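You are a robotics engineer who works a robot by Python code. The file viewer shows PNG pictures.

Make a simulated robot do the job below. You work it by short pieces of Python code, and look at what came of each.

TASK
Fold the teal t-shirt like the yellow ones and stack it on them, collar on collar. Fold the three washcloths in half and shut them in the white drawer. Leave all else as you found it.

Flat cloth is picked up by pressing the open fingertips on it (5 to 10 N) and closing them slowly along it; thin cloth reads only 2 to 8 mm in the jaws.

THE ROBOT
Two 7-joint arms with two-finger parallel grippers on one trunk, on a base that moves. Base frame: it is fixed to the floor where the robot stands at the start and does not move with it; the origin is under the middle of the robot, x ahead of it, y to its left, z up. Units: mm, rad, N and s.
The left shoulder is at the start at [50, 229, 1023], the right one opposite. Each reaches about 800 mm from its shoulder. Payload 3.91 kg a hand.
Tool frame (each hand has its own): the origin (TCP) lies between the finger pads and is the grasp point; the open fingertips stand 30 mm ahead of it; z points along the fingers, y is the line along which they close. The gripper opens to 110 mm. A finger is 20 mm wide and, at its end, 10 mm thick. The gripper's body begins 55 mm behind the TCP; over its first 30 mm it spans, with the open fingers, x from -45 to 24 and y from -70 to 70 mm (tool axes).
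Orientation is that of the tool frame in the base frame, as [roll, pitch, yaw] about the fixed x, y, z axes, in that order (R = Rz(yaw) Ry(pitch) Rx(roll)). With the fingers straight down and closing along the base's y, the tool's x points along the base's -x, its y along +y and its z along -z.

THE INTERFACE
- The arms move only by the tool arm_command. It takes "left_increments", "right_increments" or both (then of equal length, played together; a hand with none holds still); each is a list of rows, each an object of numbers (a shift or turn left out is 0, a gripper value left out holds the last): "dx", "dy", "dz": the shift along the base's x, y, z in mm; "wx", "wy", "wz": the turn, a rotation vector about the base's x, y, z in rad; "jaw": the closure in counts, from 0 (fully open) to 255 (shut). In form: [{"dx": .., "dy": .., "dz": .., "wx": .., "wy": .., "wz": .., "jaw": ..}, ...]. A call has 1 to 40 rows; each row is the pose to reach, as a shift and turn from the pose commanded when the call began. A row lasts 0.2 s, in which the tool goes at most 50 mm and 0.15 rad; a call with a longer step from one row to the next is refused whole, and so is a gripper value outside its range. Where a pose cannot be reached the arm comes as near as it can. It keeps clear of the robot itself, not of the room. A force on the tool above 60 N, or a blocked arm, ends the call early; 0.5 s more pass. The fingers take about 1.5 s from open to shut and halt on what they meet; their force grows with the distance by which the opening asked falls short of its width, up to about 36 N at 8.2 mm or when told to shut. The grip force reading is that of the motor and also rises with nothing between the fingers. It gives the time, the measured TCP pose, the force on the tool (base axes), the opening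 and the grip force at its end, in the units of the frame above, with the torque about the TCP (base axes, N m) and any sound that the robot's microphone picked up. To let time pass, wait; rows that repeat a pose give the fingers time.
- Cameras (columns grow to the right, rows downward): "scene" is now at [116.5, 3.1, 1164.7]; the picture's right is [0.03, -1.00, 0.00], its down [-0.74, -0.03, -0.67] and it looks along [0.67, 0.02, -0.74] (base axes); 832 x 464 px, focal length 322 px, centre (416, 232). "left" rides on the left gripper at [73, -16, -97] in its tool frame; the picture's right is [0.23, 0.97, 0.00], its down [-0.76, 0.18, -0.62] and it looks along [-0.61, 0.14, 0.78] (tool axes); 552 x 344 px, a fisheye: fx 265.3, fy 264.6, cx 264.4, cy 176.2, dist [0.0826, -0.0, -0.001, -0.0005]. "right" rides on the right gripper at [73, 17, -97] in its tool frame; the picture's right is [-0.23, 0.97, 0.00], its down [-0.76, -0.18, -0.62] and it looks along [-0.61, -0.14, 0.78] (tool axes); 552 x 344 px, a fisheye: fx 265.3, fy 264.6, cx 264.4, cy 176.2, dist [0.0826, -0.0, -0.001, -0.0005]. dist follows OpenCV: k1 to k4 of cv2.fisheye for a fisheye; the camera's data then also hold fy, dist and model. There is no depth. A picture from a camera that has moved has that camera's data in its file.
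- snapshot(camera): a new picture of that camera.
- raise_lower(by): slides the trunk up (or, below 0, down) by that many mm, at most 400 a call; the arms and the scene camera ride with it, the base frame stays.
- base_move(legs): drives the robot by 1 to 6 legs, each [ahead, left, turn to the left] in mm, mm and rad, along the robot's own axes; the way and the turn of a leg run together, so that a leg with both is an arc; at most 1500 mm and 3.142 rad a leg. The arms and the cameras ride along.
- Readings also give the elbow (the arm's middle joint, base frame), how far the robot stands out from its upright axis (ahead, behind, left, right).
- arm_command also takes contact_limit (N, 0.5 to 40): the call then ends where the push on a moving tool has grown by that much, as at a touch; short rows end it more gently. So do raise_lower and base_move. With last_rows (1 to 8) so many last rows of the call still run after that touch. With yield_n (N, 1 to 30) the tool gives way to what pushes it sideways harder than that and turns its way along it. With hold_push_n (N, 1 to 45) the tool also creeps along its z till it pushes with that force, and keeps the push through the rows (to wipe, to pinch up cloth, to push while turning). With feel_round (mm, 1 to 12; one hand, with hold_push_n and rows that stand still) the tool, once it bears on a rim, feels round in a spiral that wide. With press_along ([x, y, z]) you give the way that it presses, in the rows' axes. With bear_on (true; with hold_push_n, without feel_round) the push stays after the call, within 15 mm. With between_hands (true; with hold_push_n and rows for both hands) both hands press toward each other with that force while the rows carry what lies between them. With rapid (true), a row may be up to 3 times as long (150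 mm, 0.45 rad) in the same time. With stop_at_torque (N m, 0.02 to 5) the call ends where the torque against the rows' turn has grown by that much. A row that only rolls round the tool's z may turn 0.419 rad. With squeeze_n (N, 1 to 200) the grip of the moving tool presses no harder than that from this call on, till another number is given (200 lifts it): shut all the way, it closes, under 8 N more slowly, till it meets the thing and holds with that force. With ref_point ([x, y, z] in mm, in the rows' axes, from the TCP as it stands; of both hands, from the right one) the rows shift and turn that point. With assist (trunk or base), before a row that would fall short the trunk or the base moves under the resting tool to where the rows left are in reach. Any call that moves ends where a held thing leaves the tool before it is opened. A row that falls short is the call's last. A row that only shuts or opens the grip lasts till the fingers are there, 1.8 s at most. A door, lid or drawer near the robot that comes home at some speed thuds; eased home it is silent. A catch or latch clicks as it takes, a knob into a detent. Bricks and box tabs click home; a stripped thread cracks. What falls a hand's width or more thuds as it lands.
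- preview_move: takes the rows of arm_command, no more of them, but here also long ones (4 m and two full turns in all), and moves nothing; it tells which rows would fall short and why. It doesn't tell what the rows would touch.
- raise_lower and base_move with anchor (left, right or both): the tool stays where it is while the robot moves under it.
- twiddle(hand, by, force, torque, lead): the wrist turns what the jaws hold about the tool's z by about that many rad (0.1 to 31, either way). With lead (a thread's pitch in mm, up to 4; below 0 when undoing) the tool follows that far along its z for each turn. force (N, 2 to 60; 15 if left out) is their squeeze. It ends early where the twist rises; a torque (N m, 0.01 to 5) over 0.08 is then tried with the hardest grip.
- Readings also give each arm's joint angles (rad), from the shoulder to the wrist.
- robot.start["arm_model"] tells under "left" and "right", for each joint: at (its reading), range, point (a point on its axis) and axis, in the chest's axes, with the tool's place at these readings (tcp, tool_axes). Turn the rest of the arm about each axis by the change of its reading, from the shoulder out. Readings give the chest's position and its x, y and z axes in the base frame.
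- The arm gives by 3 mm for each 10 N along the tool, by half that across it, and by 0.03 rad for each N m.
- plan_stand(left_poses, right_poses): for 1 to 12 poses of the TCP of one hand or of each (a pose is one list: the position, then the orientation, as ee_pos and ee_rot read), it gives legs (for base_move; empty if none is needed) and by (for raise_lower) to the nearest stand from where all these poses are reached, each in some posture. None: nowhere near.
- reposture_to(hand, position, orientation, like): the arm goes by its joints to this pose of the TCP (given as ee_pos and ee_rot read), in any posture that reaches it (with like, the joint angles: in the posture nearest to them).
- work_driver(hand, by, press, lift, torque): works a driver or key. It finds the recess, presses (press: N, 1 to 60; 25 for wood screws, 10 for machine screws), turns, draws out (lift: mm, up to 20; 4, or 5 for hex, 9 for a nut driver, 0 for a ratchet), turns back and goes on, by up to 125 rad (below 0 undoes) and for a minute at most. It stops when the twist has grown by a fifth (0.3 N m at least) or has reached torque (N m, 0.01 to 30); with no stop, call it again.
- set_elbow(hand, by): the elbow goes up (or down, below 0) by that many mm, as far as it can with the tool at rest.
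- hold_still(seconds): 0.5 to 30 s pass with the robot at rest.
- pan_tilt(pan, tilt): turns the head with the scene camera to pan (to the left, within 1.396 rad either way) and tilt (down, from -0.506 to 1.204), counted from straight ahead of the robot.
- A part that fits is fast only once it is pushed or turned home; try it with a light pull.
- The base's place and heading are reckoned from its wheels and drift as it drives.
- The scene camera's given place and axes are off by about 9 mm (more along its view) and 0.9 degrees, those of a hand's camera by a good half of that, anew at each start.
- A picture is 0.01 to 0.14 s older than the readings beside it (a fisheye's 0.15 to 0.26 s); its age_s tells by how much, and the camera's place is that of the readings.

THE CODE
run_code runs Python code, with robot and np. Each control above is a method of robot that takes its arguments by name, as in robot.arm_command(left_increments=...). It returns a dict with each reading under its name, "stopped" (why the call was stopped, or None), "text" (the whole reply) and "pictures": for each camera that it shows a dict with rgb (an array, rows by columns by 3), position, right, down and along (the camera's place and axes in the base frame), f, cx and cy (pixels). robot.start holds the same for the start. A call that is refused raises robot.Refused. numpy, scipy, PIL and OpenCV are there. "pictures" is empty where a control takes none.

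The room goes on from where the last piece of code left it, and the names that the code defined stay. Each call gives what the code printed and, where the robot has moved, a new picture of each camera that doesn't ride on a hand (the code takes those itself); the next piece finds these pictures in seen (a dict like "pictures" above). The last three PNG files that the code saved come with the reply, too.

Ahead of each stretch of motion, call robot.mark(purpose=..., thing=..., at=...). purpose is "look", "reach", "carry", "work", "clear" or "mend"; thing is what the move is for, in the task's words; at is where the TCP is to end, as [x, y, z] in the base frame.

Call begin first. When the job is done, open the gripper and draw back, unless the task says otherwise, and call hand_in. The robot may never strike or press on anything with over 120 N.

Request:
begin()

```text
The code runs in /workdir/runs/start0.
time: 0.0
left_ee_pos: [474.3, 179.3, 855.6]
left_ee_rot: [3.133, -0.003, 3.14]
left_wrist_force: [0.0, 0.0, 0.0]
left_ft_torque: [0.0, 0.0, 0.0]
left_opening: 110.0
left_grasp_force: 0.1
left_joint angles: [1.606, 0.721, -1.548, 1.719, -1.539, 1.621, -2.145]
left_elbow: [295.9, 419.1, 1032.1]
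right_ee_pos: [457.0, -136.0, 784.6]
right_ee_rot: [3.133, 0.002, 3.141]
right_wrist_force: [0.0, 0.0, 0.0]
right_ft_torque: [0.0, 0.0, 0.0]
right_opening: 110.0
right_grasp_force: 0.1
right_joint angles: [1.223, 0.614, -1.276, 1.761, -1.833, 1.698, -2.056]
right_elbow: [300.0, -392.2, 938.9]
trunk travel left (down, up): [-243.0, 260.0]
robot x, y, heading: [-1.6, 1.3, 0.004]
stands out: [520.0, 300.0, 480.0, 460.0]
chest position: [-0.0, -0.3, 1023.1]
chest axes: [[1.0, 0.0, 0.0], [0.0, 1.0, 0.0], [0.0, 0.0, 1.0]]
head pan, tilt: [0.035, 0.84]
at 0 s; pictures: scene
```

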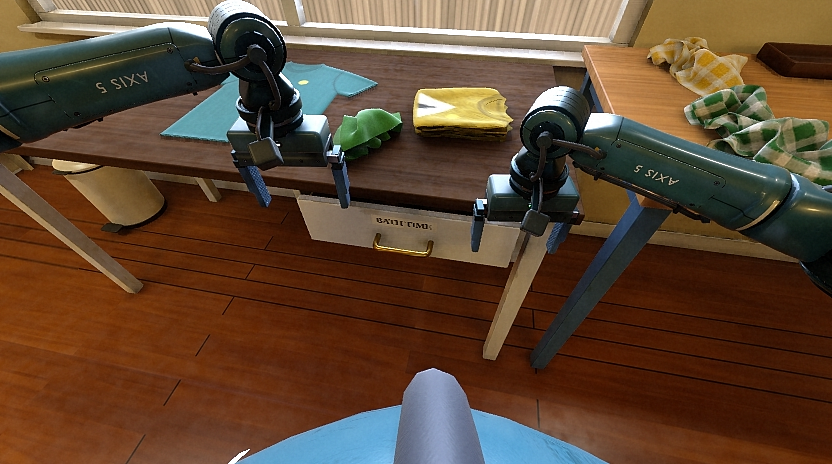

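```python
import numpy as np, cv2, json
from PIL import Image
print(robot.start.keys())
print(robot.start['arm_model'])
def save(p, name, scale=1):
    im = Image.fromarray(p['rgb'])
    if scale!=1: im = im.resize((int(im.width*scale), int(im.height*scale)), Image.LANCZOS)
    im.save(name)
P={}
for c in ['scene','left','right']:
    r = robot.snapshot(camera=c)
    P[c]=r['pictures'][c]
    print({k:v for k,v in P[c].items() if k!='rgb'})
    save(P[c], c+'.png', 2)
```

```text
dict_keys(['stopped', 'text', 'time', 'left_ee_pos', 'left_ee_rot', 'left_wrist_force', 'left_ft_torque', 'left_opening', 'left_grasp_force', 'left_joint angles', 'left_elbow', 'right_ee_pos', 'right_ee_rot', 'right_wrist_force', 'right_ft_torque', 'right_opening', 'right_grasp_force', 'right_joint angles', 'right_elbow', 'trunk travel left (down, up)', 'robot x, y, heading', 'stands out', 'chest position', 'chest axes', 'head pan, tilt', 'pictures', 'arm_model'])
{'left': {'at': [1.60605, 0.72134, -1.54741, 1.71915, -1.53973, 1.62141, -2.14536], 'range': [[-1.15192, 2.96706], [-0.40143, 2.56563], [-2.56563, 2.56563], [0.03491, 2.51327], [-2.86234, 2.86234], [-2.00713, 2.00713], [-3.00197, 3.00197]], 'point': [[50.0, 164.6, 0.0], [50.0, 229.0, 0.0], [119.8, 290.4, 2.5], [295.8, 418.7, 9.1], [364.5, 348.9, 13.9], [474.9, 177.6, 22.5], [474.7, 178.0, -32.5]], 'axis': [[0.0, -1.0, 0.0], [-0.0353, 0.0, 0.9994], [-0.7504, -0.6605, -0.0265], [0.0507, -0.0175, -0.9986], [-0.5409, 0.84, -0.0422], [0.8407, 0.5415, 0.0019], [0.003, -0.0082, 1.0]], 'slides': [False, False, False, False, False, False, False], 'tcp': [474.3, 179.1, -167.5], 'tool_axes': [[-1.0, 0.0024, 0.003], [0.0024, 1.0, 0.0082], [-0.003, 0.0082, -1.0]]}, 'right': {'at': [1.22295, 0.61436, -1.27584, 1.76034, -1.8319, 1.6989, -2.05565], 'range':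 [[-1.15192, 2.96706], [-0.40143, 2.56563], [-2.56563, 2.56563], [0.03491, 2.51327], [-2.86234, 2.86234], [-2.00713, 2.00713], [-3.00197, 3.00197]], 'point': [[50.0, -164.6, 0.0], [50.0, -229.0, 0.0], [121.4, -282.6, -25.9], [300.5, -392.1, -84.6], [362.2, -316.3, -76.7], [456.4, -137.5, -48.9], [456.6, -137.0, -103.9]], 'axis': [[0.0, -1.0, 0.0], [-0.3408, 0.0, -0.9401], [0.7682, -0.5764, -0.2785], [0.1686, -0.2375, 0.9566], [0.4617, 0.8765, 0.1363], [-0.8849, 0.4658, 0.0018], [0.0024, 0.0084, -1.0]], 'slides': [False, False, False, False, False, False, False], 'tcp': [456.9, -135.9, -238.9], 'tool_axes': [[-1.0, -0.0003, -0.0024], [-0.0003, 1.0, 0.0084], [0.0024, 0.0084, -1.0]]}}
{'position': array([ 116.5,    3.1, 1164.7]), 'right': array([ 0.0349, -0.9994,  0.    ]), 'down': array([-0.7435, -0.0259, -0.6682]), 'along': array([ 0.6678,  0.0233, -0.744 ]), 'f': 322.5, 'cx': 416.0, 'cy': 232.0, 'age_s': 0.076}
{'position': array([401.6, 162.2, 952. ]), 'right': array([-0.225 ,  0.9744,  0.0094]), 'down': array([0.7637, 0.1704, 0.6228]), 'along': array([ 0.6051,  0.1473, -0.7824]), 'f': 265.3, 'cx': 264.4, 'cy': 176.2, 'fy': 264.6, 'dist': array([ 0.0826, -0.    , -0.001 , -0.0005]), 'model': 'fisheye', 'age_s': 0.208}
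{'position': array([ 384.2, -119.6,  881.2]), 'right': array([0.2267, 0.9739, 0.0096]), 'down': array([ 0.76  , -0.1831,  0.6236]), 'along': array([ 0.6091, -0.134 , -0.7817]), 'f': 265.3, 'cx': 264.4, 'cy': 176.2, 'fy': 264.6, 'dist': array([ 0.0826, -0.    , -0.001 , -0.0005]), 'model': 'fisheye', 'age_s': 0.236}
at 0 s; pictures: scene.png, left.png, right.png
```

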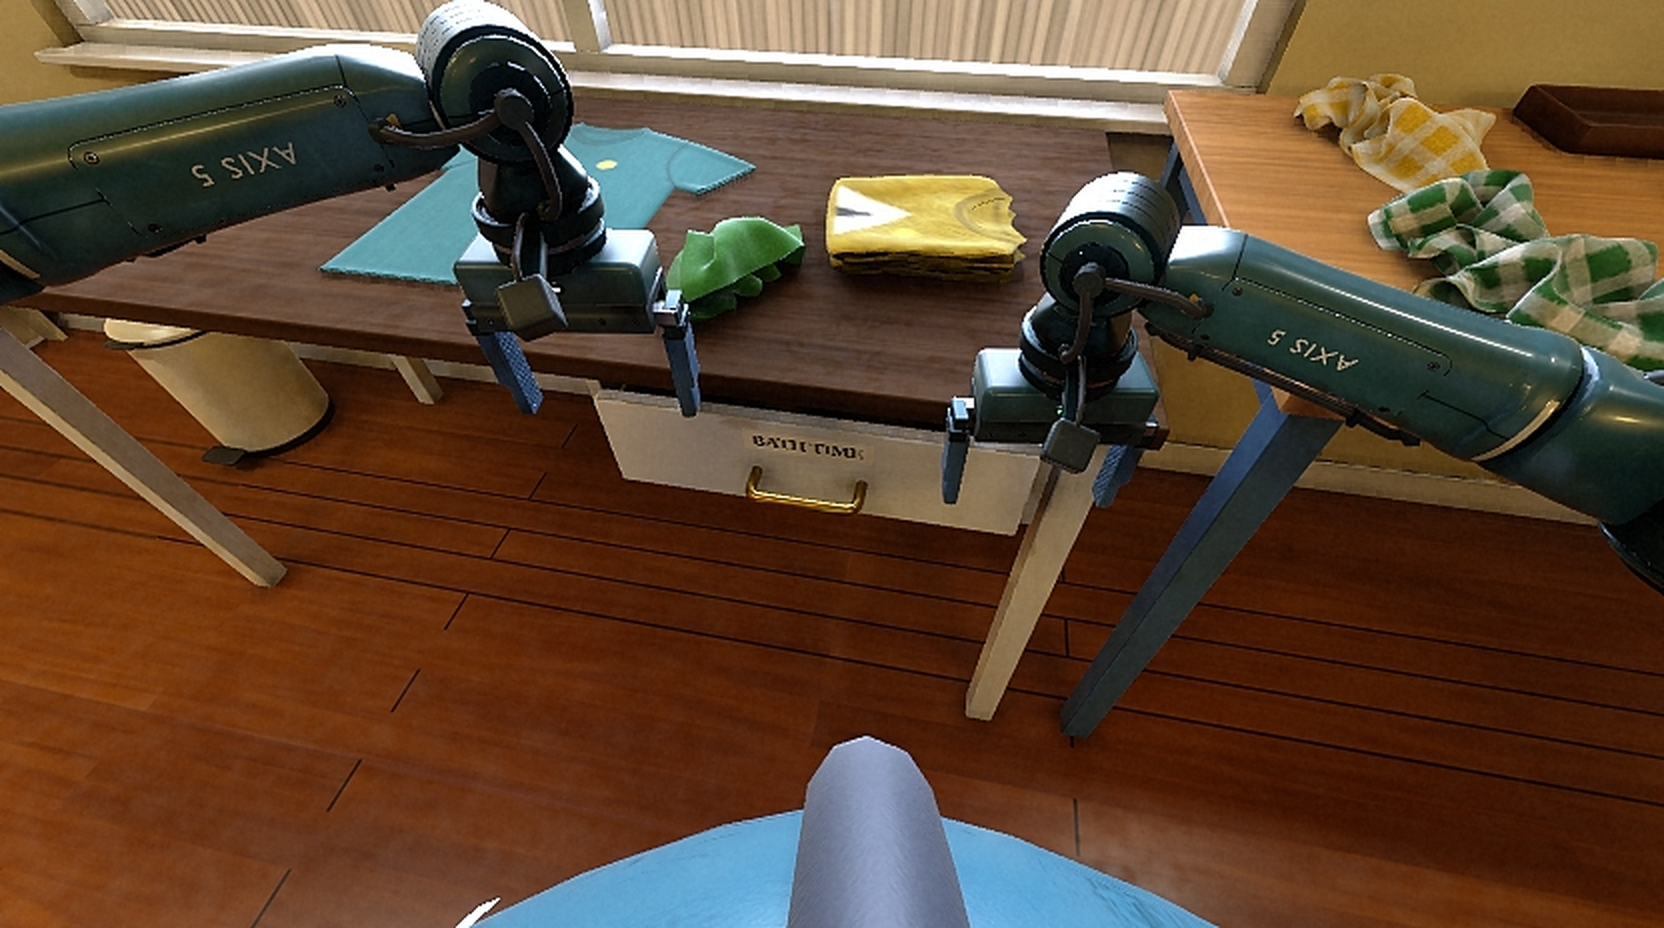

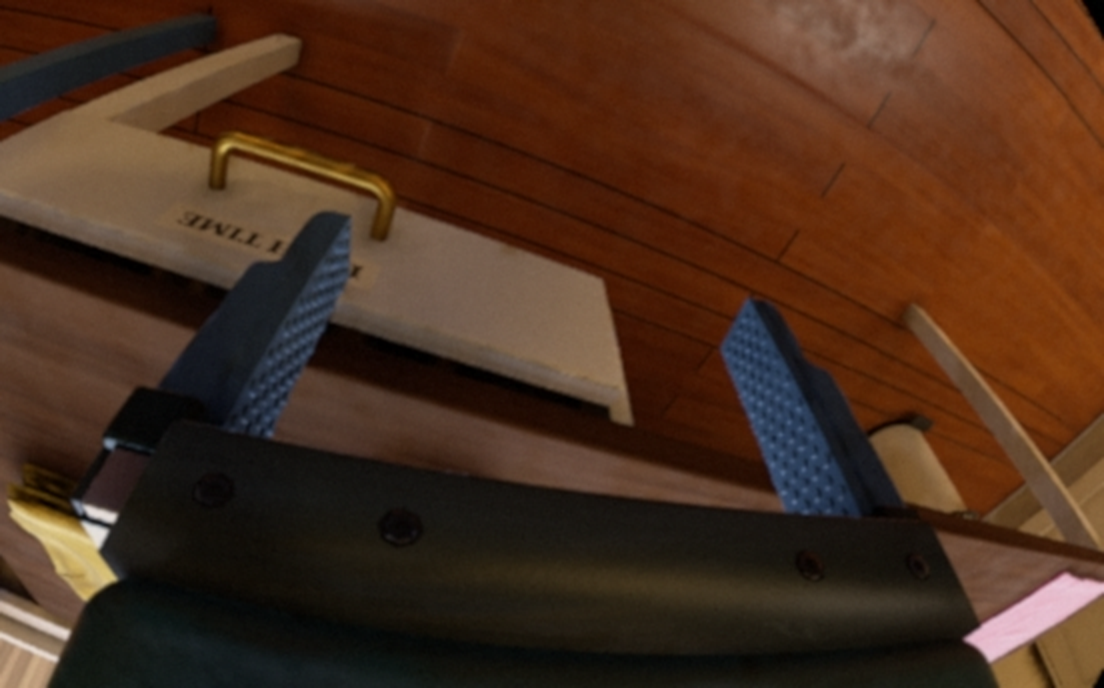

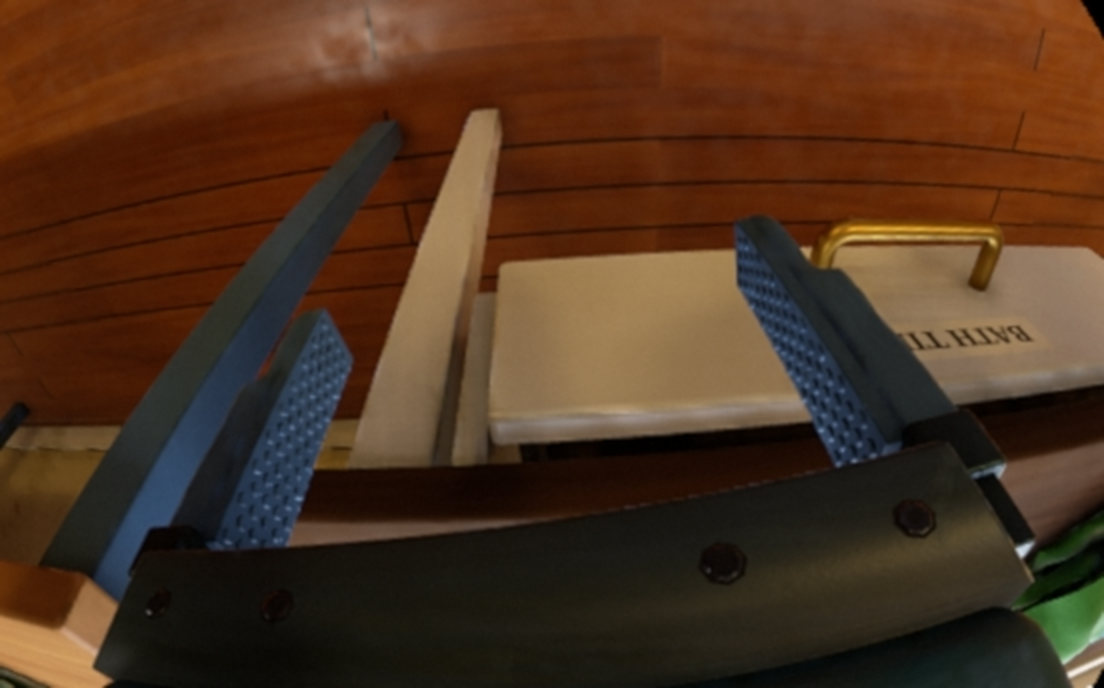

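```python
P0=P
robot.mark(purpose="look", thing="washcloths and teal t-shirt on the table", at=[474,179,856])
r=robot.pan_tilt(pan=0.75, tilt=0.65)
print(r['text'])
p=robot.snapshot(camera='scene')['pictures']['scene']
S1=p
save(p,'scene.png',2)
```

```text
time: 1.5
left_ee_pos: [474.3, 179.3, 855.6]
left_ee_rot: [3.133, -0.003, 3.14]
left_wrist_force: [0.0, 0.0, -0.1]
left_ft_torque: [0.0, 0.0, 0.0]
left_opening: 110.0
left_grasp_force: 0.1
left_joint angles: [1.606, 0.721, -1.548, 1.719, -1.539, 1.621, -2.145]
left_elbow: [295.9, 419.1, 1032.1]
right_ee_pos: [457.0, -136.0, 784.6]
right_ee_rot: [3.133, 0.002, 3.141]
right_wrist_force: [-0.1, 0.0, -0.1]
right_ft_torque: [0.0, -0.01, 0.0]
right_opening: 110.0
right_grasp_force: 0.0
right_joint angles: [1.223, 0.614, -1.276, 1.761, -1.833, 1.698, -2.056]
right_elbow: [300.0, -392.2, 938.9]
trunk travel left (down, up): [-243.0, 260.0]
robot x, y, heading: [-1.6, 1.3, 0.004]
stands out: [520.0, 300.0, 480.0, 460.0]
chest position: [-0.0, -0.3, 1023.1]
chest axes: [[1.0, 0.0, 0.0], [0.0, 1.0, 0.0], [0.0, 0.0, 1.0]]
head pan, tilt: [0.75, 0.649]
at 1 s; pictures: scene, scene.png
```

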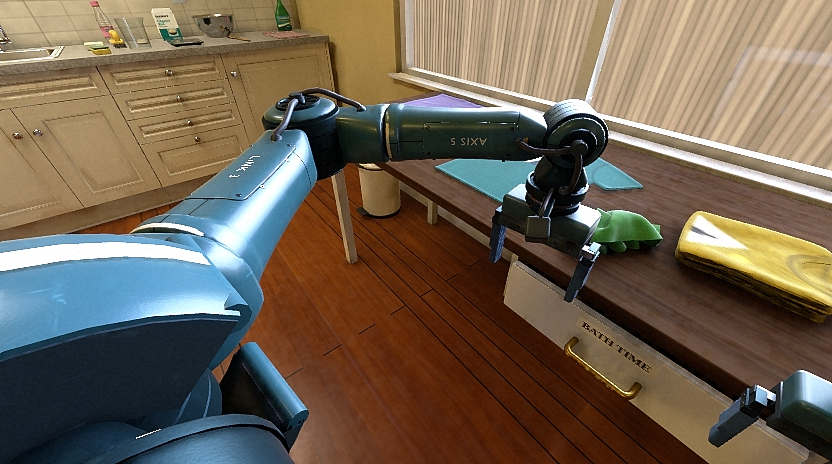

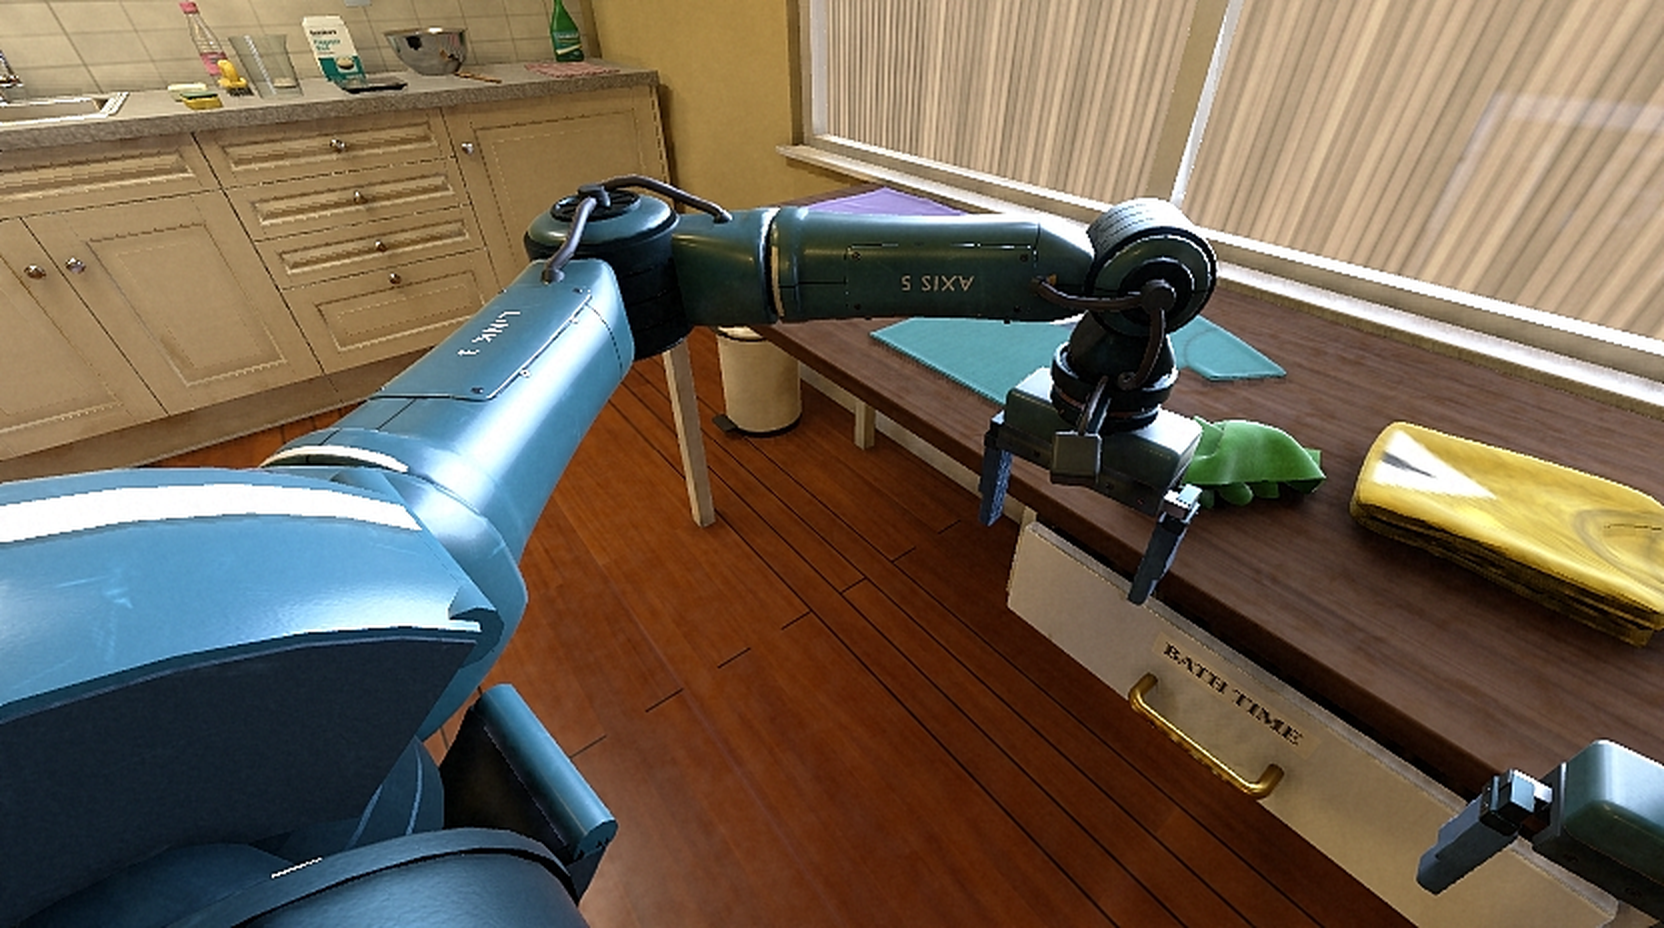

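```python
def ray(p,u,v):
    if p.get('model')=='fisheye':
        K=np.array([[p['f'],0,p['cx']],[0,p['fy'],p['cy']],[0,0,1.]])
        xy=cv2.fisheye.undistortPoints(np.array([[[u,v]]],float),K,np.array(p['dist'],float))[0,0]
        x,y=xy
    else:
        x=(u-p['cx'])/p['f']; y=(v-p['cy'])/p['f']
    d=np.array(p['along'])+x*np.array(p['right'])+y*np.array(p['down'])
    return np.array(p['position'],float), d/np.linalg.norm(d)
def onz(p,u,v,z):
    o,d=ray(p,u,v); t=(z-o[2])/d[2]; return o+t*d
def proj(p,X):
    X=np.atleast_2d(np.array(X,float))-np.array(p['position'])
    c=np.stack([X@np.array(p['right']),X@np.array(p['down']),X@np.array(p['along'])],-1)
    if p.get('model')=='fisheye':
        r=np.hypot(c[:,0],c[:,1]); th=np.arctan2(r,c[:,2]); k=p['dist']
        td=th*(1+k[0]*th**2+k[1]*th**4+k[2]*th**6+k[3]*th**8)
        s=td/np.maximum(r,1e-9)
        return np.stack([p['cx']+p['f']*c[:,0]*s,p['cy']+p['fy']*c[:,1]*s],-1)
    zz=np.where(c[:,2]>1,c[:,2],1e-6)
    return np.stack([p['cx']+p['f']*c[:,0]/zz,p['cy']+p['f']*c[:,1]/zz],-1)
def tri(obs):
    A=np.zeros((3,3));b=np.zeros(3)
    R=[ray(*o) for o in obs]
    for o,d in R:
        M=np.eye(3)-np.outer(d,d);A+=M;b+=M@o
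    X=np.linalg.solve(A,b)
    return X,[round(float(np.linalg.norm(np.cross(X-o,d))),1) for o,d in R]
np.set_printoptions(precision=1,suppress=True)
S0=P0['scene']
print('legs on floor')
for uv in [(268/2,586/2),(979/2,720/2),(1075/2,738/2),(430/2,403/2)]:
    print(onz(S0,*uv,0))
print(onz(S1,703/2,526/2,0), onz(S1,865/2,447/2,0))
# handle posts
print(tri([(S0,755/2,470/2),(P0['left'],380/2,236/2)]))
print(tri([(S0,861/2,486/2),(P0['left'],217/2,186/2)]))
print(tri([(S0,755/2,470/2),(P0['right'],979/2,286/2)]))
print(tri([(P0['left'],380/2,236/2),(P0['right'],979/2,286/2)]))
print('drawer corners')
print(tri([(S0,596/2,397/2),(P0['left'],622/2,390/2)]))
print(tri([(S0,623/2,478/2),(P0['left'],603/2,279/2)]))
print(tri([(S0,1017/2,535/2),(P0['right'],499/2,264/2)]))
for z in (700,720,740,760):
    print(z,[onz(S0,u/2,v/2,z) for u,v in [(50,295),(940,405),(1165,425),(1107,132),(600,97)]])
```

```text
legs on floor
[ 781.1 1197.1    0. ]
[ 555.8 -244.7    0. ]
[ 530.2 -409.6    0. ]
[1342.  1112.8    0. ]
[ 799.9 1194.3    0. ] [1373.7 1113.3    0. ]
(array([568.3, 103. , 645.4]), [2.6, 2.6])
(array([552.2, -11. , 642.5]), [2.5, 2.5])
(array([553.9,  97.3, 671.9]), [4.6, 4.6])
(array([560.5, 107. , 664.6]), [4.4, 4.4])
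drawer corners
(array([600.4, 265.3, 717.6]), [3.0, 3.0])
(array([593.3, 265.3, 598. ]), [3.7, 3.7])
(array([ 520.1, -171.2,  616.5]), [5.7, 5.7])
700 [array([ 786.5, 1017.4,  700. ]), array([621.2, -93.3, 700. ]), array([ 599.1, -321.3,  700. ]), array([1354. , -449.3,  700. ]), array([1493.9,  510.9,  700. ])]
720 [array([757.7, 973.7, 720. ]), array([599.5, -89.2, 720. ]), array([ 578.4, -307.3,  720. ]), array([1300.8, -429.8,  720. ]), array([1434.6,  489. ,  720. ])]
740 [array([728.9, 930.1, 740. ]), array([577.8, -85. , 740. ]), array([ 557.6, -293.3,  740. ]), array([1247.5, -410.4,  740. ]), array([1375.3,  467.2,  740. ])]
760 [array([700. , 886.4, 760. ]), array([556. , -80.9, 760. ]), array([ 536.8, -279.4,  760. ]), array([1194.2, -390.9,  760. ]), array([1316. ,  445.3,  760. ])]
at 1 s; pictures: none, as the robot has not moved
```

```python
from PIL import ImageDraw
TH=-0.139
def topdown(p,z,xr,yr,s=1.0,grid=50,th=0.0,name=None):
    # picture: up = +u(ahead), left = +v ; frame turned by th about base origin
    H=int((xr[1]-xr[0])*s);W=int((yr[1]-yr[0])*s)
    u=xr[1]-(np.arange(H)+.5)/s; v=yr[1]-(np.arange(W)+.5)/s
    U,V=np.meshgrid(u,v,indexing='ij')
    c,sn=np.cos(th),np.sin(th)
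    X=np.stack([c*U-sn*V,sn*U+c*V,np.full_like(U,z)],-1).reshape(-1,3)
    uv=proj(p,X).reshape(H,W,2).astype(np.float32)
    im=cv2.remap(p['rgb'],uv[...,0],uv[...,1],cv2.INTER_CUBIC)
    if grid:
        I=Image.fromarray(im).convert('RGBA');O=Image.new('RGBA',I.size,(0,0,0,0));d=ImageDraw.Draw(O)
        for a in range(int(np.ceil(xr[0]/grid))*grid,int(xr[1]),grid):
            r=(xr[1]-a)*s;d.line([(0,r),(W,r)],fill=(255,255,255,70 if a%(2*grid)==0 else 35));d.text((2,r-11),str(a),fill=(255,255,0,255))
        for b in range(int(np.ceil(yr[0]/grid))*grid,int(yr[1]),grid):
            q=(yr[1]-b)*s;d.line([(q,0),(q,H)],fill=(255,255,255,70 if b%(2*grid)==0 else 35));d.text((q+2,2),str(b),fill=(255,255,0,255))
        im=np.array(Image.alpha_composite(I,O).convert('RGB'))
    if name: Image.fromarray(im).save(name)
    return im
def crop(p,box,scale,name):
    im=Image.fromarray(p['rgb']).crop(box);im.resize((int(im.width*scale),int(im.height*scale)),Image.BICUBIC).save(name)
topdown(S0,745,(500,1400),(-300,1400),0.95,100,TH,'a.png')
topdown(S1,745,(500,1400),(-300,1500),0.9,100,TH,'b.png')
crop(S0,(270,50,540,170),6,'c.png')
```

```text
at 1 s; pictures: a.png, b.png, c.png
```

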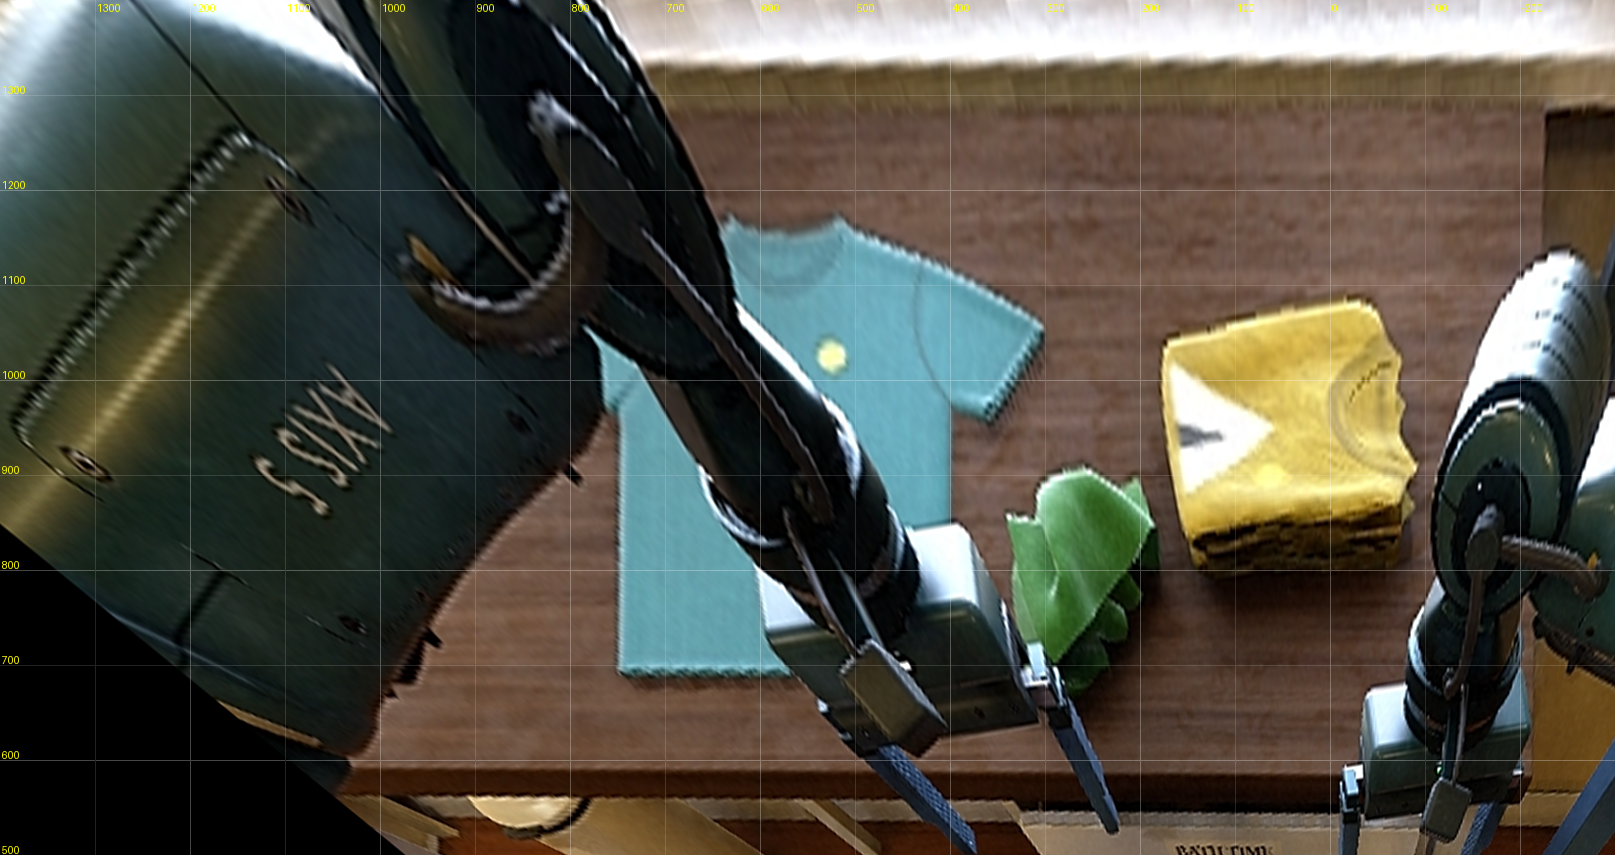

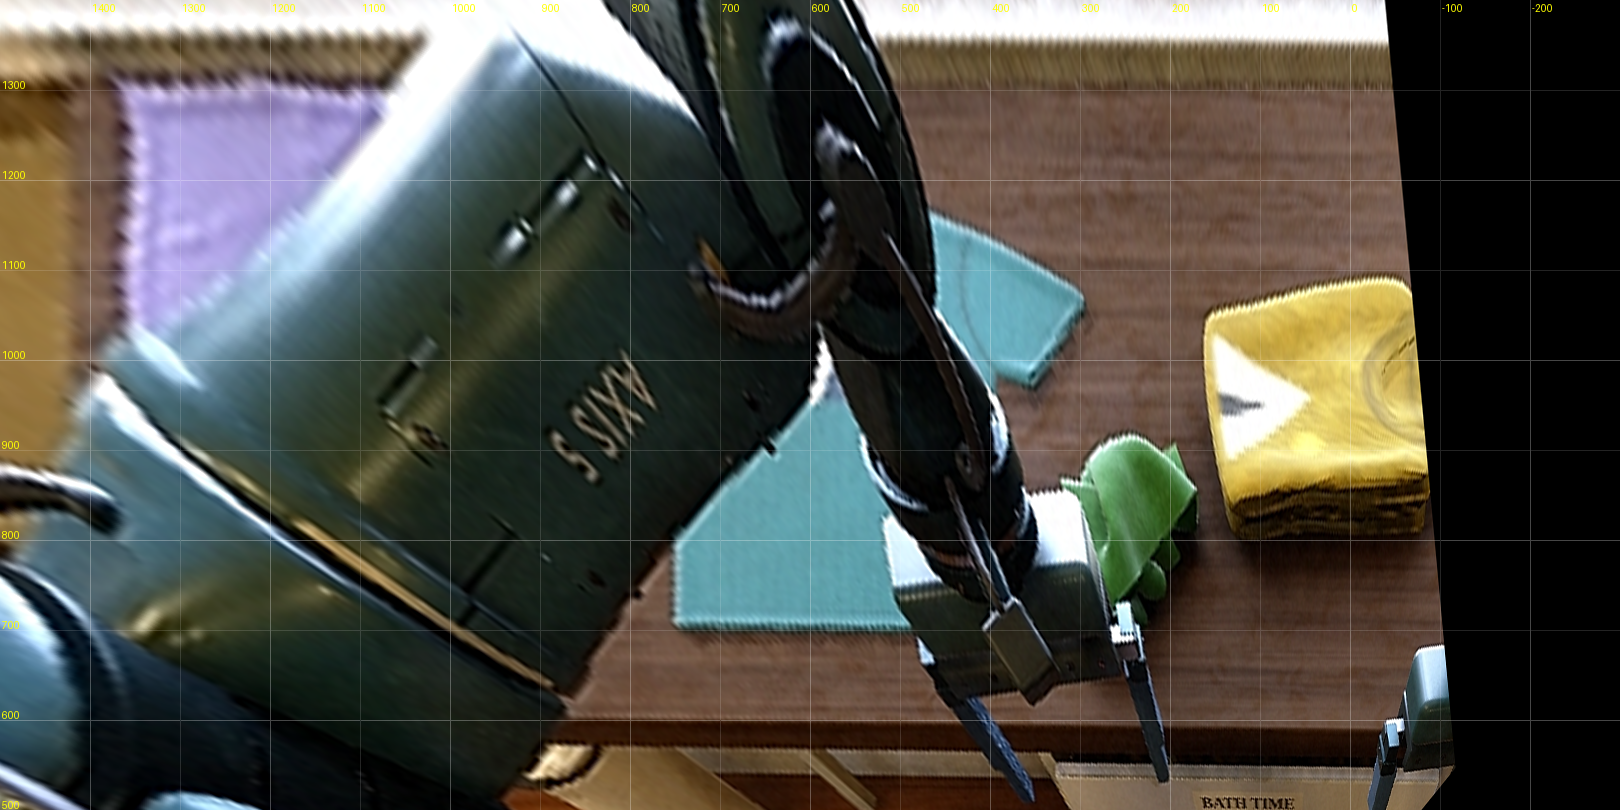

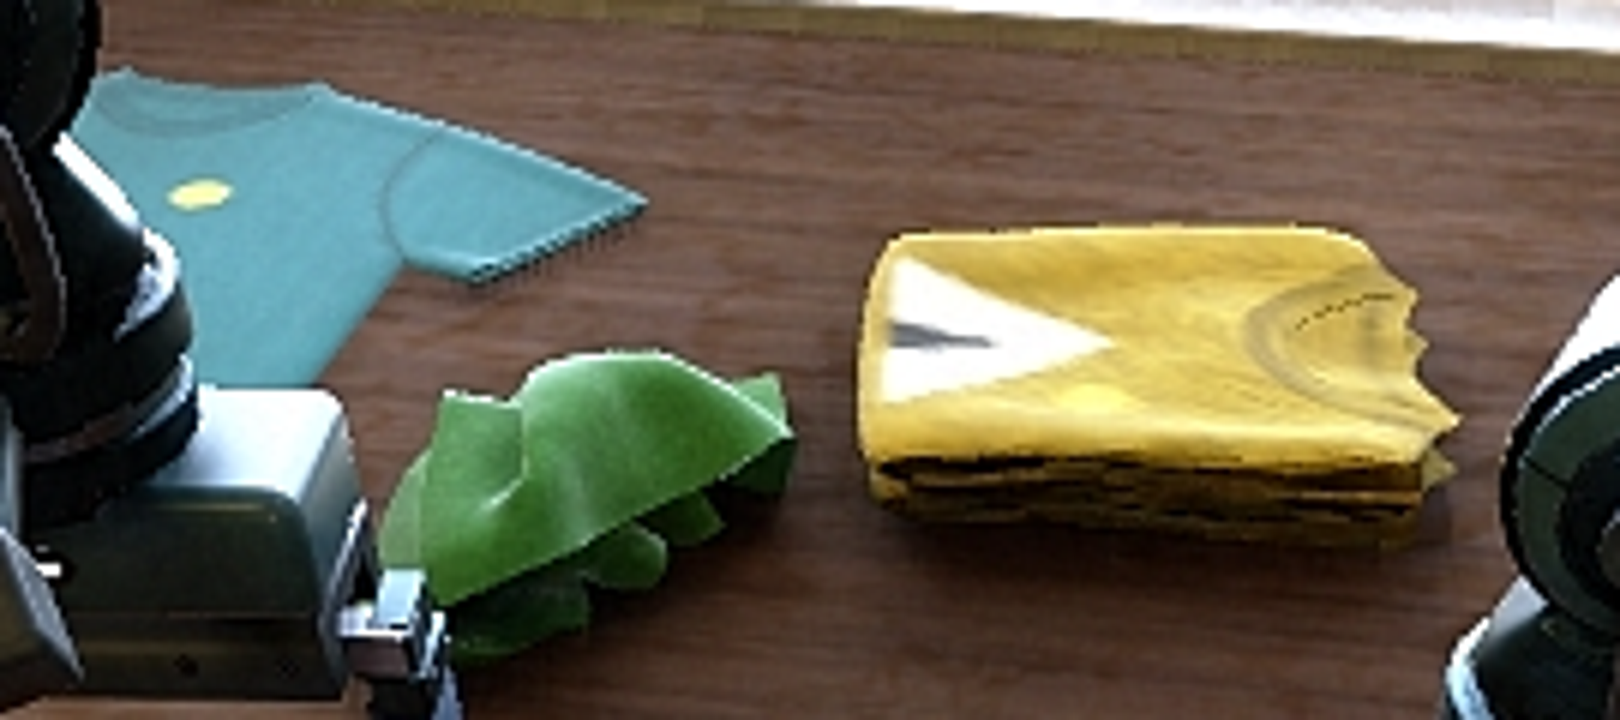

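```python
from scipy.spatial.transform import Rotation as Rot
def T2B(u,v,z=0):
    c,s=np.cos(TH),np.sin(TH); return np.array([c*u-s*v,s*u+c*v,z])
down=[np.pi,0,np.pi+TH]
for uu in (900,1000,1140,1280):
    r=robot.plan_stand(left_poses=[list(T2B(uu,670,775))+down], right_poses=[list(T2B(uu,480,775))+down])
    print(uu,r if r is None else {k:v for k,v in r.items() if k not in('pictures',)})
for x in (350,300,250,200,150,100):
    r=robot.preview_move(right_increments=[{'dx':x-457,'dy':136,'dz':700-785}])
    print(x,r['text'])
```

```text
900 {'stopped': None, 'text': 'legs: [[525.0, 600.0, 0.0], [0.0, 0.0, -0.262]]\nby: 0.0', 'legs': [[525.0, 600.0, 0.0], [0.0, 0.0, -0.262]], 'by': 0.0}
1000 {'stopped': None, 'text': 'legs: [[525.0, 600.0, 0.0], [0.0, 0.0, -0.262]]\nby: 0.0', 'legs': [[525.0, 600.0, 0.0], [0.0, 0.0, -0.262]], 'by': 0.0}
1140 {'stopped': None, 'text': 'legs: None\nby: None', 'legs': None, 'by': None}
1280 {'stopped': None, 'text': 'legs: None\nby: None', 'legs': None, 'by': None}
350 every row is in reach
300 every row is in reach
250 every row is in reach
200 right hand would fall short: row 1 (row 1: the arm would meet the robot's body; short by 9.0 mm and 0.0 rad; the last pose is in reach with the trunk moved by 250.0 mm; with assist the robot looks for a place from which the rows are in reach)
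150 right hand would fall short: row 1 (row 1: the arm would meet the robot's body; short by 67.0 mm and 0.0 rad; no clear posture reaches the last pose from here; it does with the base -71.0 mm ahead and 71.0 to the left; with assist the robot looks for a place from which the rows are in reach)
100 right hand would fall short: row 1 (row 1: the arm would meet the robot's body; short by 119.0 mm and 0.0 rad; no clear posture reaches the last pose from here; it does with the base -141.0 mm ahead and 141.0 to the left; with assist the robot looks for a place from which the rows are in reach)
at 1 s; pictures: scene
```

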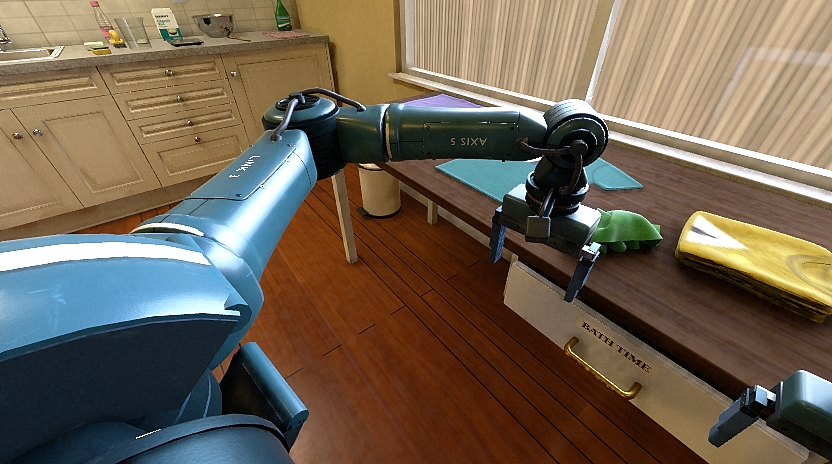

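```python
def B2T(x,y):
    c,s=np.cos(TH),np.sin(TH); return np.array([c*x+s*y,-s*x+c*y])
def stand(**k):
    r=robot.plan_stand(**k)
    if r['legs'] is None: return None
    L=r['legs']
    if not L: return 'here',r['by']
    x=y=h=0
    for a,l,t in L:
        x+=np.cos(h)*a-np.sin(h)*l; y+=np.sin(h)*a+np.cos(h)*l; h+=t
    return B2T(x,y).round(), round(h-TH,3), r['by']
for vv in (100,400,575,800):
  for uu in (900,1000,1050,1100,1140,1200,1280):
    print(vv,uu,stand(left_poses=[list(T2B(uu,vv,775))+down]))
```

```text
100 900 (array([297.,  42.]), -0.385, -100.0)
100 1000 (array([297.,  42.]), -1.432, -100.0)
100 1050 (array([297.,  42.]), -1.432, -100.0)
100 1100 (array([297.,  42.]), -1.432, -100.0)
100 1140 None
100 1200 None
100 1280 None
400 900 (array([287., 116.]), -0.385, 0.0)
400 1000 (array([319., 423.]), -0.908, 0.0)
400 1050 (array([373., 582.]), -1.432, 0.0)
400 1100 (array([383., 508.]), -1.432, -200.0)
400 1140 (array([383., 508.]), -1.432, -200.0)
400 1200 None
400 1280 None
575 900 (array([340., 275.]), -0.123, -100.0)
575 1000 (array([394., 434.]), -0.385, 0.0)
575 1050 (array([394., 434.]), -0.385, 0.0)
575 1100 (array([373., 582.]), -1.432, 0.0)
575 1140 (array([373., 582.]), -1.432, 0.0)
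575 1200 None
575 1280 None
800 900 (array([319., 423.]), -0.385, 0.0)
800 1000 (array([383., 508.]), -0.385, 0.0)
800 1050 (array([363., 657.]), -0.908, 0.0)
800 1100 (array([363., 657.]), -0.908, 0.0)
800 1140 (array([363., 657.]), -0.908, 0.0)
800 1200 None
800 1280 None
at 1 s; pictures: scene
```

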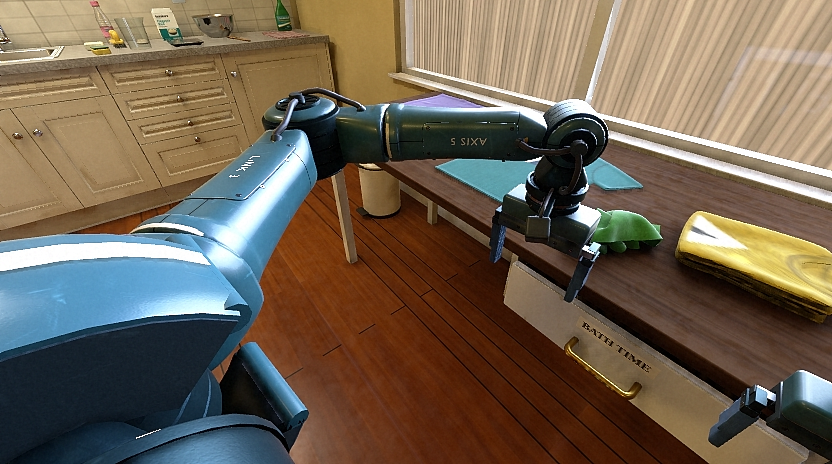

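```python
import re
for z in (850,750,650,550,450,350):
    r=robot.preview_move(right_increments=[{'dx':100-457,'dy':136,'dz':z-785}])
    print(z,r['text'][:150])
# fingers pointing at the trunk
for z in (850,750,650,550):
    r=robot.preview_move(right_increments=[{'dx':300-457,'dy':100,'dz':z-785,'wx':0.0,'wy':0.8},{'dx':100-457,'dy':136,'dz':z-785,'wy':0.8}])
    print(z,r['text'][:260])
```

```text
850 right hand would fall short: row 1 (row 1: the arm would meet the robot's body; short by 144.0 mm and 0.0 rad; no clear posture reaches the last pose 
750 right hand would fall short: row 1 (row 1: the arm would meet the robot's body; short by 141.0 mm and 0.0 rad; no clear posture reaches the last pose 
650 right hand would fall short: row 1 (row 1: the arm would meet the robot's body; short by 122.0 mm and 0.0 rad; no clear posture reaches the last pose 
550 right hand would fall short: row 1 (row 1: the arm would meet the robot's body; short by 137.0 mm and 0.0 rad; no clear posture reaches the last pose 
450 right hand would fall short: row 1 (row 1: the arm would meet the robot's body; short by 189.0 mm and 0.0 rad; no clear posture reaches the last pose 
350 right hand would fall short: row 1 (row 1: the arm would meet the robot's body; short by 270.0 mm and 0.0 rad; no clear posture reaches the last pose 
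850 right hand would fall short: row 2 (row 2: the arm would meet the robot's body; short by 36.0 mm and 0.0 rad; no clear posture reaches the last pose from here; it does with the base -71.0 mm ahead and 71.0 to the left; with assist the robot looks for a place f
750 right hand would fall short: row 2 (row 2: the arm would meet the robot's body; short by 37.0 mm and 0.0 rad; no clear posture reaches the last pose from here; it does with the base -71.0 mm ahead and 71.0 to the left; with assist the robot looks for a place f
650 right hand would fall short: row 2 (row 2: the arm would meet the robot's body; short by 95.0 mm and 0.0 rad; no clear posture reaches the last pose from here; it does with the base -100.0 mm ahead and 0.0 to the left; with assist the robot looks for a place f
550 right hand would fall short: row 2 (row 2: the arm would meet the robot's body; short by 154.0 mm and 0.0 rad; no clear posture reaches the last pose from here; it does with the base -200.0 mm ahead and 0.0 to the left; with assist the robot looks for a place
at 1 s; pictures: scene
```

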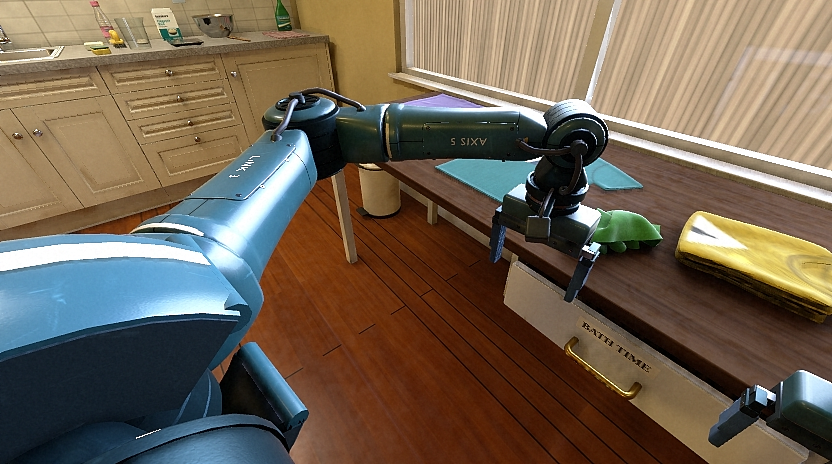

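```python
from scipy.spatial.transform import Slerp
from scipy.interpolate import PchipInterpolator
ST={k:v for k,v in robot.start.items() if k!='pictures'}
RT=Rot.from_euler('z',TH)
R0=Rot.from_matrix(np.array([[-1,0,0],[0,1,0],[0,0,-1.]]))
JAW={'left':0,'right':0}
def upd(r):
    ST.update({k:v for k,v in r.items() if k!='pictures'}); return r
def pose(h):
    return RT.inv().apply(ST[h+'_ee_pos']), RT.inv()*Rot.from_euler('xyz',ST[h+'_ee_rot'])
def ori(yaw=0,tilt=0,tdir=0):
    # degrees; fingers lean toward table direction tdir (0=+u, 90=+v)
    t=np.radians(tdir)
    return Rot.from_rotvec(np.radians(tilt)*np.array([np.sin(t),-np.cos(t),0]))*Rot.from_euler('z',yaw,degrees=True)*R0
def jaw(mm): return int(round(np.clip(255*(1-mm/110),0,255)))
def show(r=None):
    s='t=%.1f stopped=%s'%(ST['time'],ST.get('stopped'))
    for h in('left','right'):
        p,R=pose(h)
        s+='\n %s p=%s z=%s F=%s open=%.1f grip=%.1f q=%s'%(h,p,np.array2string(R.apply([0,0,1]),precision=2),RT.inv().apply(ST[h+'_wrist_force']),ST[h+'_opening'],ST[h+'_grasp_force'],np.array2string(np.array(ST[h+'_joint angles']),precision=2))
    b=ST['robot x, y, heading']; s+='\n base %s h=%.3f chest z=%.0f out=%s'%(B2T(b[0],b[1]),b[2]-TH,ST['chest position'][2],ST['stands out'])
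    if r is not None:
        ex=[l for l in r['text'].split('\n') if not re.match(r'(time|left_|right_|trunk travel|robot x|stands out|chest|head pan)',l)]
        if ex: s+='\n '+'\n '.join(ex)
    print(s)
def mkrows(L=None,R=None,v=200.,w=0.55,ease=True,n=None,hold=0):
    W={h:x for h,x in(('left',L),('right',R)) if x}
    K=len(next(iter(W.values())))
    D={}
    for h,x in W.items():
        assert len(x)==K
        p,Q=pose(h); ps=[p];Qs=[Q];js=[JAW[h]]
        for wp in x:
            ps.append(np.array(wp[0],float) if wp[0] is not None else ps[-1])
            Qs.append(wp[1] if len(wp)>1 and wp[1] is not None else Qs[-1])
            js.append(wp[2] if len(wp)>2 and wp[2] is not None else js[-1])
        D[h]=(np.array(ps),Rot.concatenate(Qs),np.array(js,float))
    dt=np.zeros(K)
    for ps,Qs,js in D.values():
        dt=np.maximum(dt,np.linalg.norm(np.diff(ps,axis=0),axis=1)/v)
        dt=np.maximum(dt,(Qs[1:]*Qs[:-1].inv()).magnitude()/w)
    dt=np.maximum(dt,0.02); t=np.r_[0,np.cumsum(dt)]
    N=n or max(1,int(np.ceil(t[-1]/0.2))+(2 if ease else 0))
    while True:
        if ease and N>=5:
            sp=np.ones(N); sp[0]=sp[-1]=0.35; sp[1]=sp[-2]=0.75
        else: sp=np.ones(N)
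        s=np.clip(np.cumsum(sp)/sp.sum()*t[-1],0,t[-1])
        out={};ok=True;last={}
        for h,(ps,Qs,js) in D.items():
            P=PchipInterpolator(t,ps)(s) if K>1 else ps[0]+np.outer(s/t[-1],ps[1]-ps[0])
            Q=Slerp(t,Qs)(s); J=np.interp(s,t,js)
            if np.linalg.norm(np.diff(np.vstack([ps[0],P]),axis=0),axis=1).max()>49: ok=False
            QQ=Rot.concatenate([Qs[0]]+[Q[i] for i in range(N)])
            if (QQ[1:]*QQ[:-1].inv()).magnitude().max()>0.147: ok=False
            d=RT.apply(P-ps[0]); rv=RT.apply((Q*Qs[0].inv()).as_rotvec())
            rows=[dict(dx=float(d[i,0]),dy=float(d[i,1]),dz=float(d[i,2]),wx=float(rv[i,0]),wy=float(rv[i,1]),wz=float(rv[i,2]),jaw=int(round(J[i]))) for i in range(N)]
            out[h+'_increments']=rows+[dict(rows[-1]) for _ in range(hold)]
        if ok: return out
        N+=1
def prev(L=None,R=None,**k):
    o=mkrows(L,R,**k); n=len(next(iter(o.values())))
    if n>40: o={h:[x[i] for i in np.linspace(0,n-1,40).round().astype(int)] for h,x in o.items()}
    print(n,'rows:',robot.preview_move(**o)['text'])
def go(L=None,R=None,v=200.,w=0.55,ease=True,n=None,hold=0,quiet=False,**kw):
    o=mkrows(L,R,v,w,ease,n,hold)
    r=upd(robot.arm_command(**o,**kw))
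    for h,x in o.items(): JAW[h.split('_')[0]]=x[-1]['jaw']
    if not quiet: show(r)
    return r
def mark(purpose,thing,p): robot.mark(purpose=purpose,thing=thing,at=[float(a) for a in T2B(*p)])
def base():
    b=ST['robot x, y, heading']; return np.r_[B2T(b[0],b[1]),b[2]-TH]
def leg_to(u,v,h,frm=None):
    b=base() if frm is None else np.array(frm,float)
    d=np.array([u,v])-b[:2]; a=h-b[2]
    c,s=np.cos(b[2]),np.sin(b[2]); d=np.array([c*d[0]+s*d[1],-s*d[0]+c*d[1]])
    if abs(a)>1e-4:
        M=np.array([[np.sin(a),-(1-np.cos(a))],[1-np.cos(a),np.sin(a)]])/a
        d=np.linalg.solve(M,d)
    return [float(d[0]),float(d[1]),float(a)]
PICS={}
def snap(c,key=None):
    r=robot.snapshot(camera=c); p=dict(r['pictures'][c]); upd(r)
    p['st']=dict(ST); p['cam']=c
    PICS[key or len(PICS)]=p
    return p
upd(robot.snapshot(camera='scene'))
show()
pl=np.r_[B2T(290,370),880]; pr=np.r_[B2T(290,-350),880]
prev(L=[(pl,ori(8))],R=[(pr,ori(8))])
print(leg_to(370,520,-0.25))
```

```text
t=0.0 stopped=None
 left p=[444.9 243.3 855.6] z=[-0.    0.01 -1.  ] F=[0. 0. 0.] open=110.0 grip=0.1 q=[ 1.61  0.72 -1.55  1.72 -1.54  1.62 -2.15]
 right p=[471.4 -71.4 784.6] z=[ 0.    0.01 -1.  ] F=[0. 0. 0.] open=110.0 grip=0.1 q=[ 1.22  0.61 -1.28  1.76 -1.83  1.7  -2.06]
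 base [-1.8  1.1] h=0.143 chest z=1023 out=[520.0, 300.0, 480.0, 460.0]
10 rows: every row is in reach
[345.70347351966956, 541.5500196793455, -0.393]
at 1 s; pictures: scene
```

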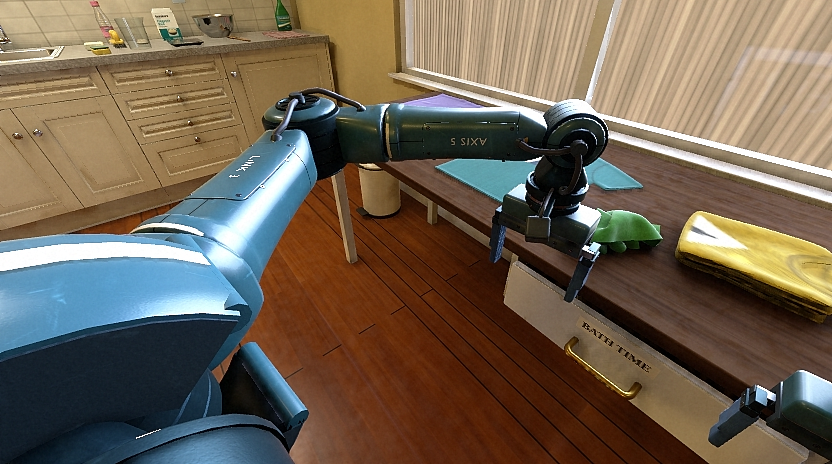

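```python
mark('reach','teal t-shirt',pl)
go(L=[(pl,ori(8),jaw(60))],R=[(pr,ori(8),jaw(60))])
p=snap('scene','s2'); save(p,'a.png',2)
topdown(p,745,(500,1400),(-300,1500),0.9,100,TH,'b.png');
```

```text
t=3.9 stopped=None
 left p=[235.6 406.4 880.4] z=[ 0. -0. -1.] F=[ 0.   0.  -0.1] open=61.6 grip=0.1 q=[ 1.62  1.65 -1.43  2.32 -1.45  1.71 -2.47]
 right p=[ 335.5 -306.5  879.6] z=[ 0. -0. -1.] F=[-0.1  0.2 -0.1] open=61.6 grip=0.0 q=[ 1.21  1.61 -1.03  2.35 -1.43  1.69 -2.39]
 base [-1.8  1.1] h=0.143 chest z=1023 out=[340.0, 300.0, 600.0, 600.0]
 left joints allow a turn about the tool's z of: [0.524, -5.411]
 right joints allow a turn about the tool's z of: [5.236, -0.524]
at 4 s; pictures: scene, a.png, b.png
```

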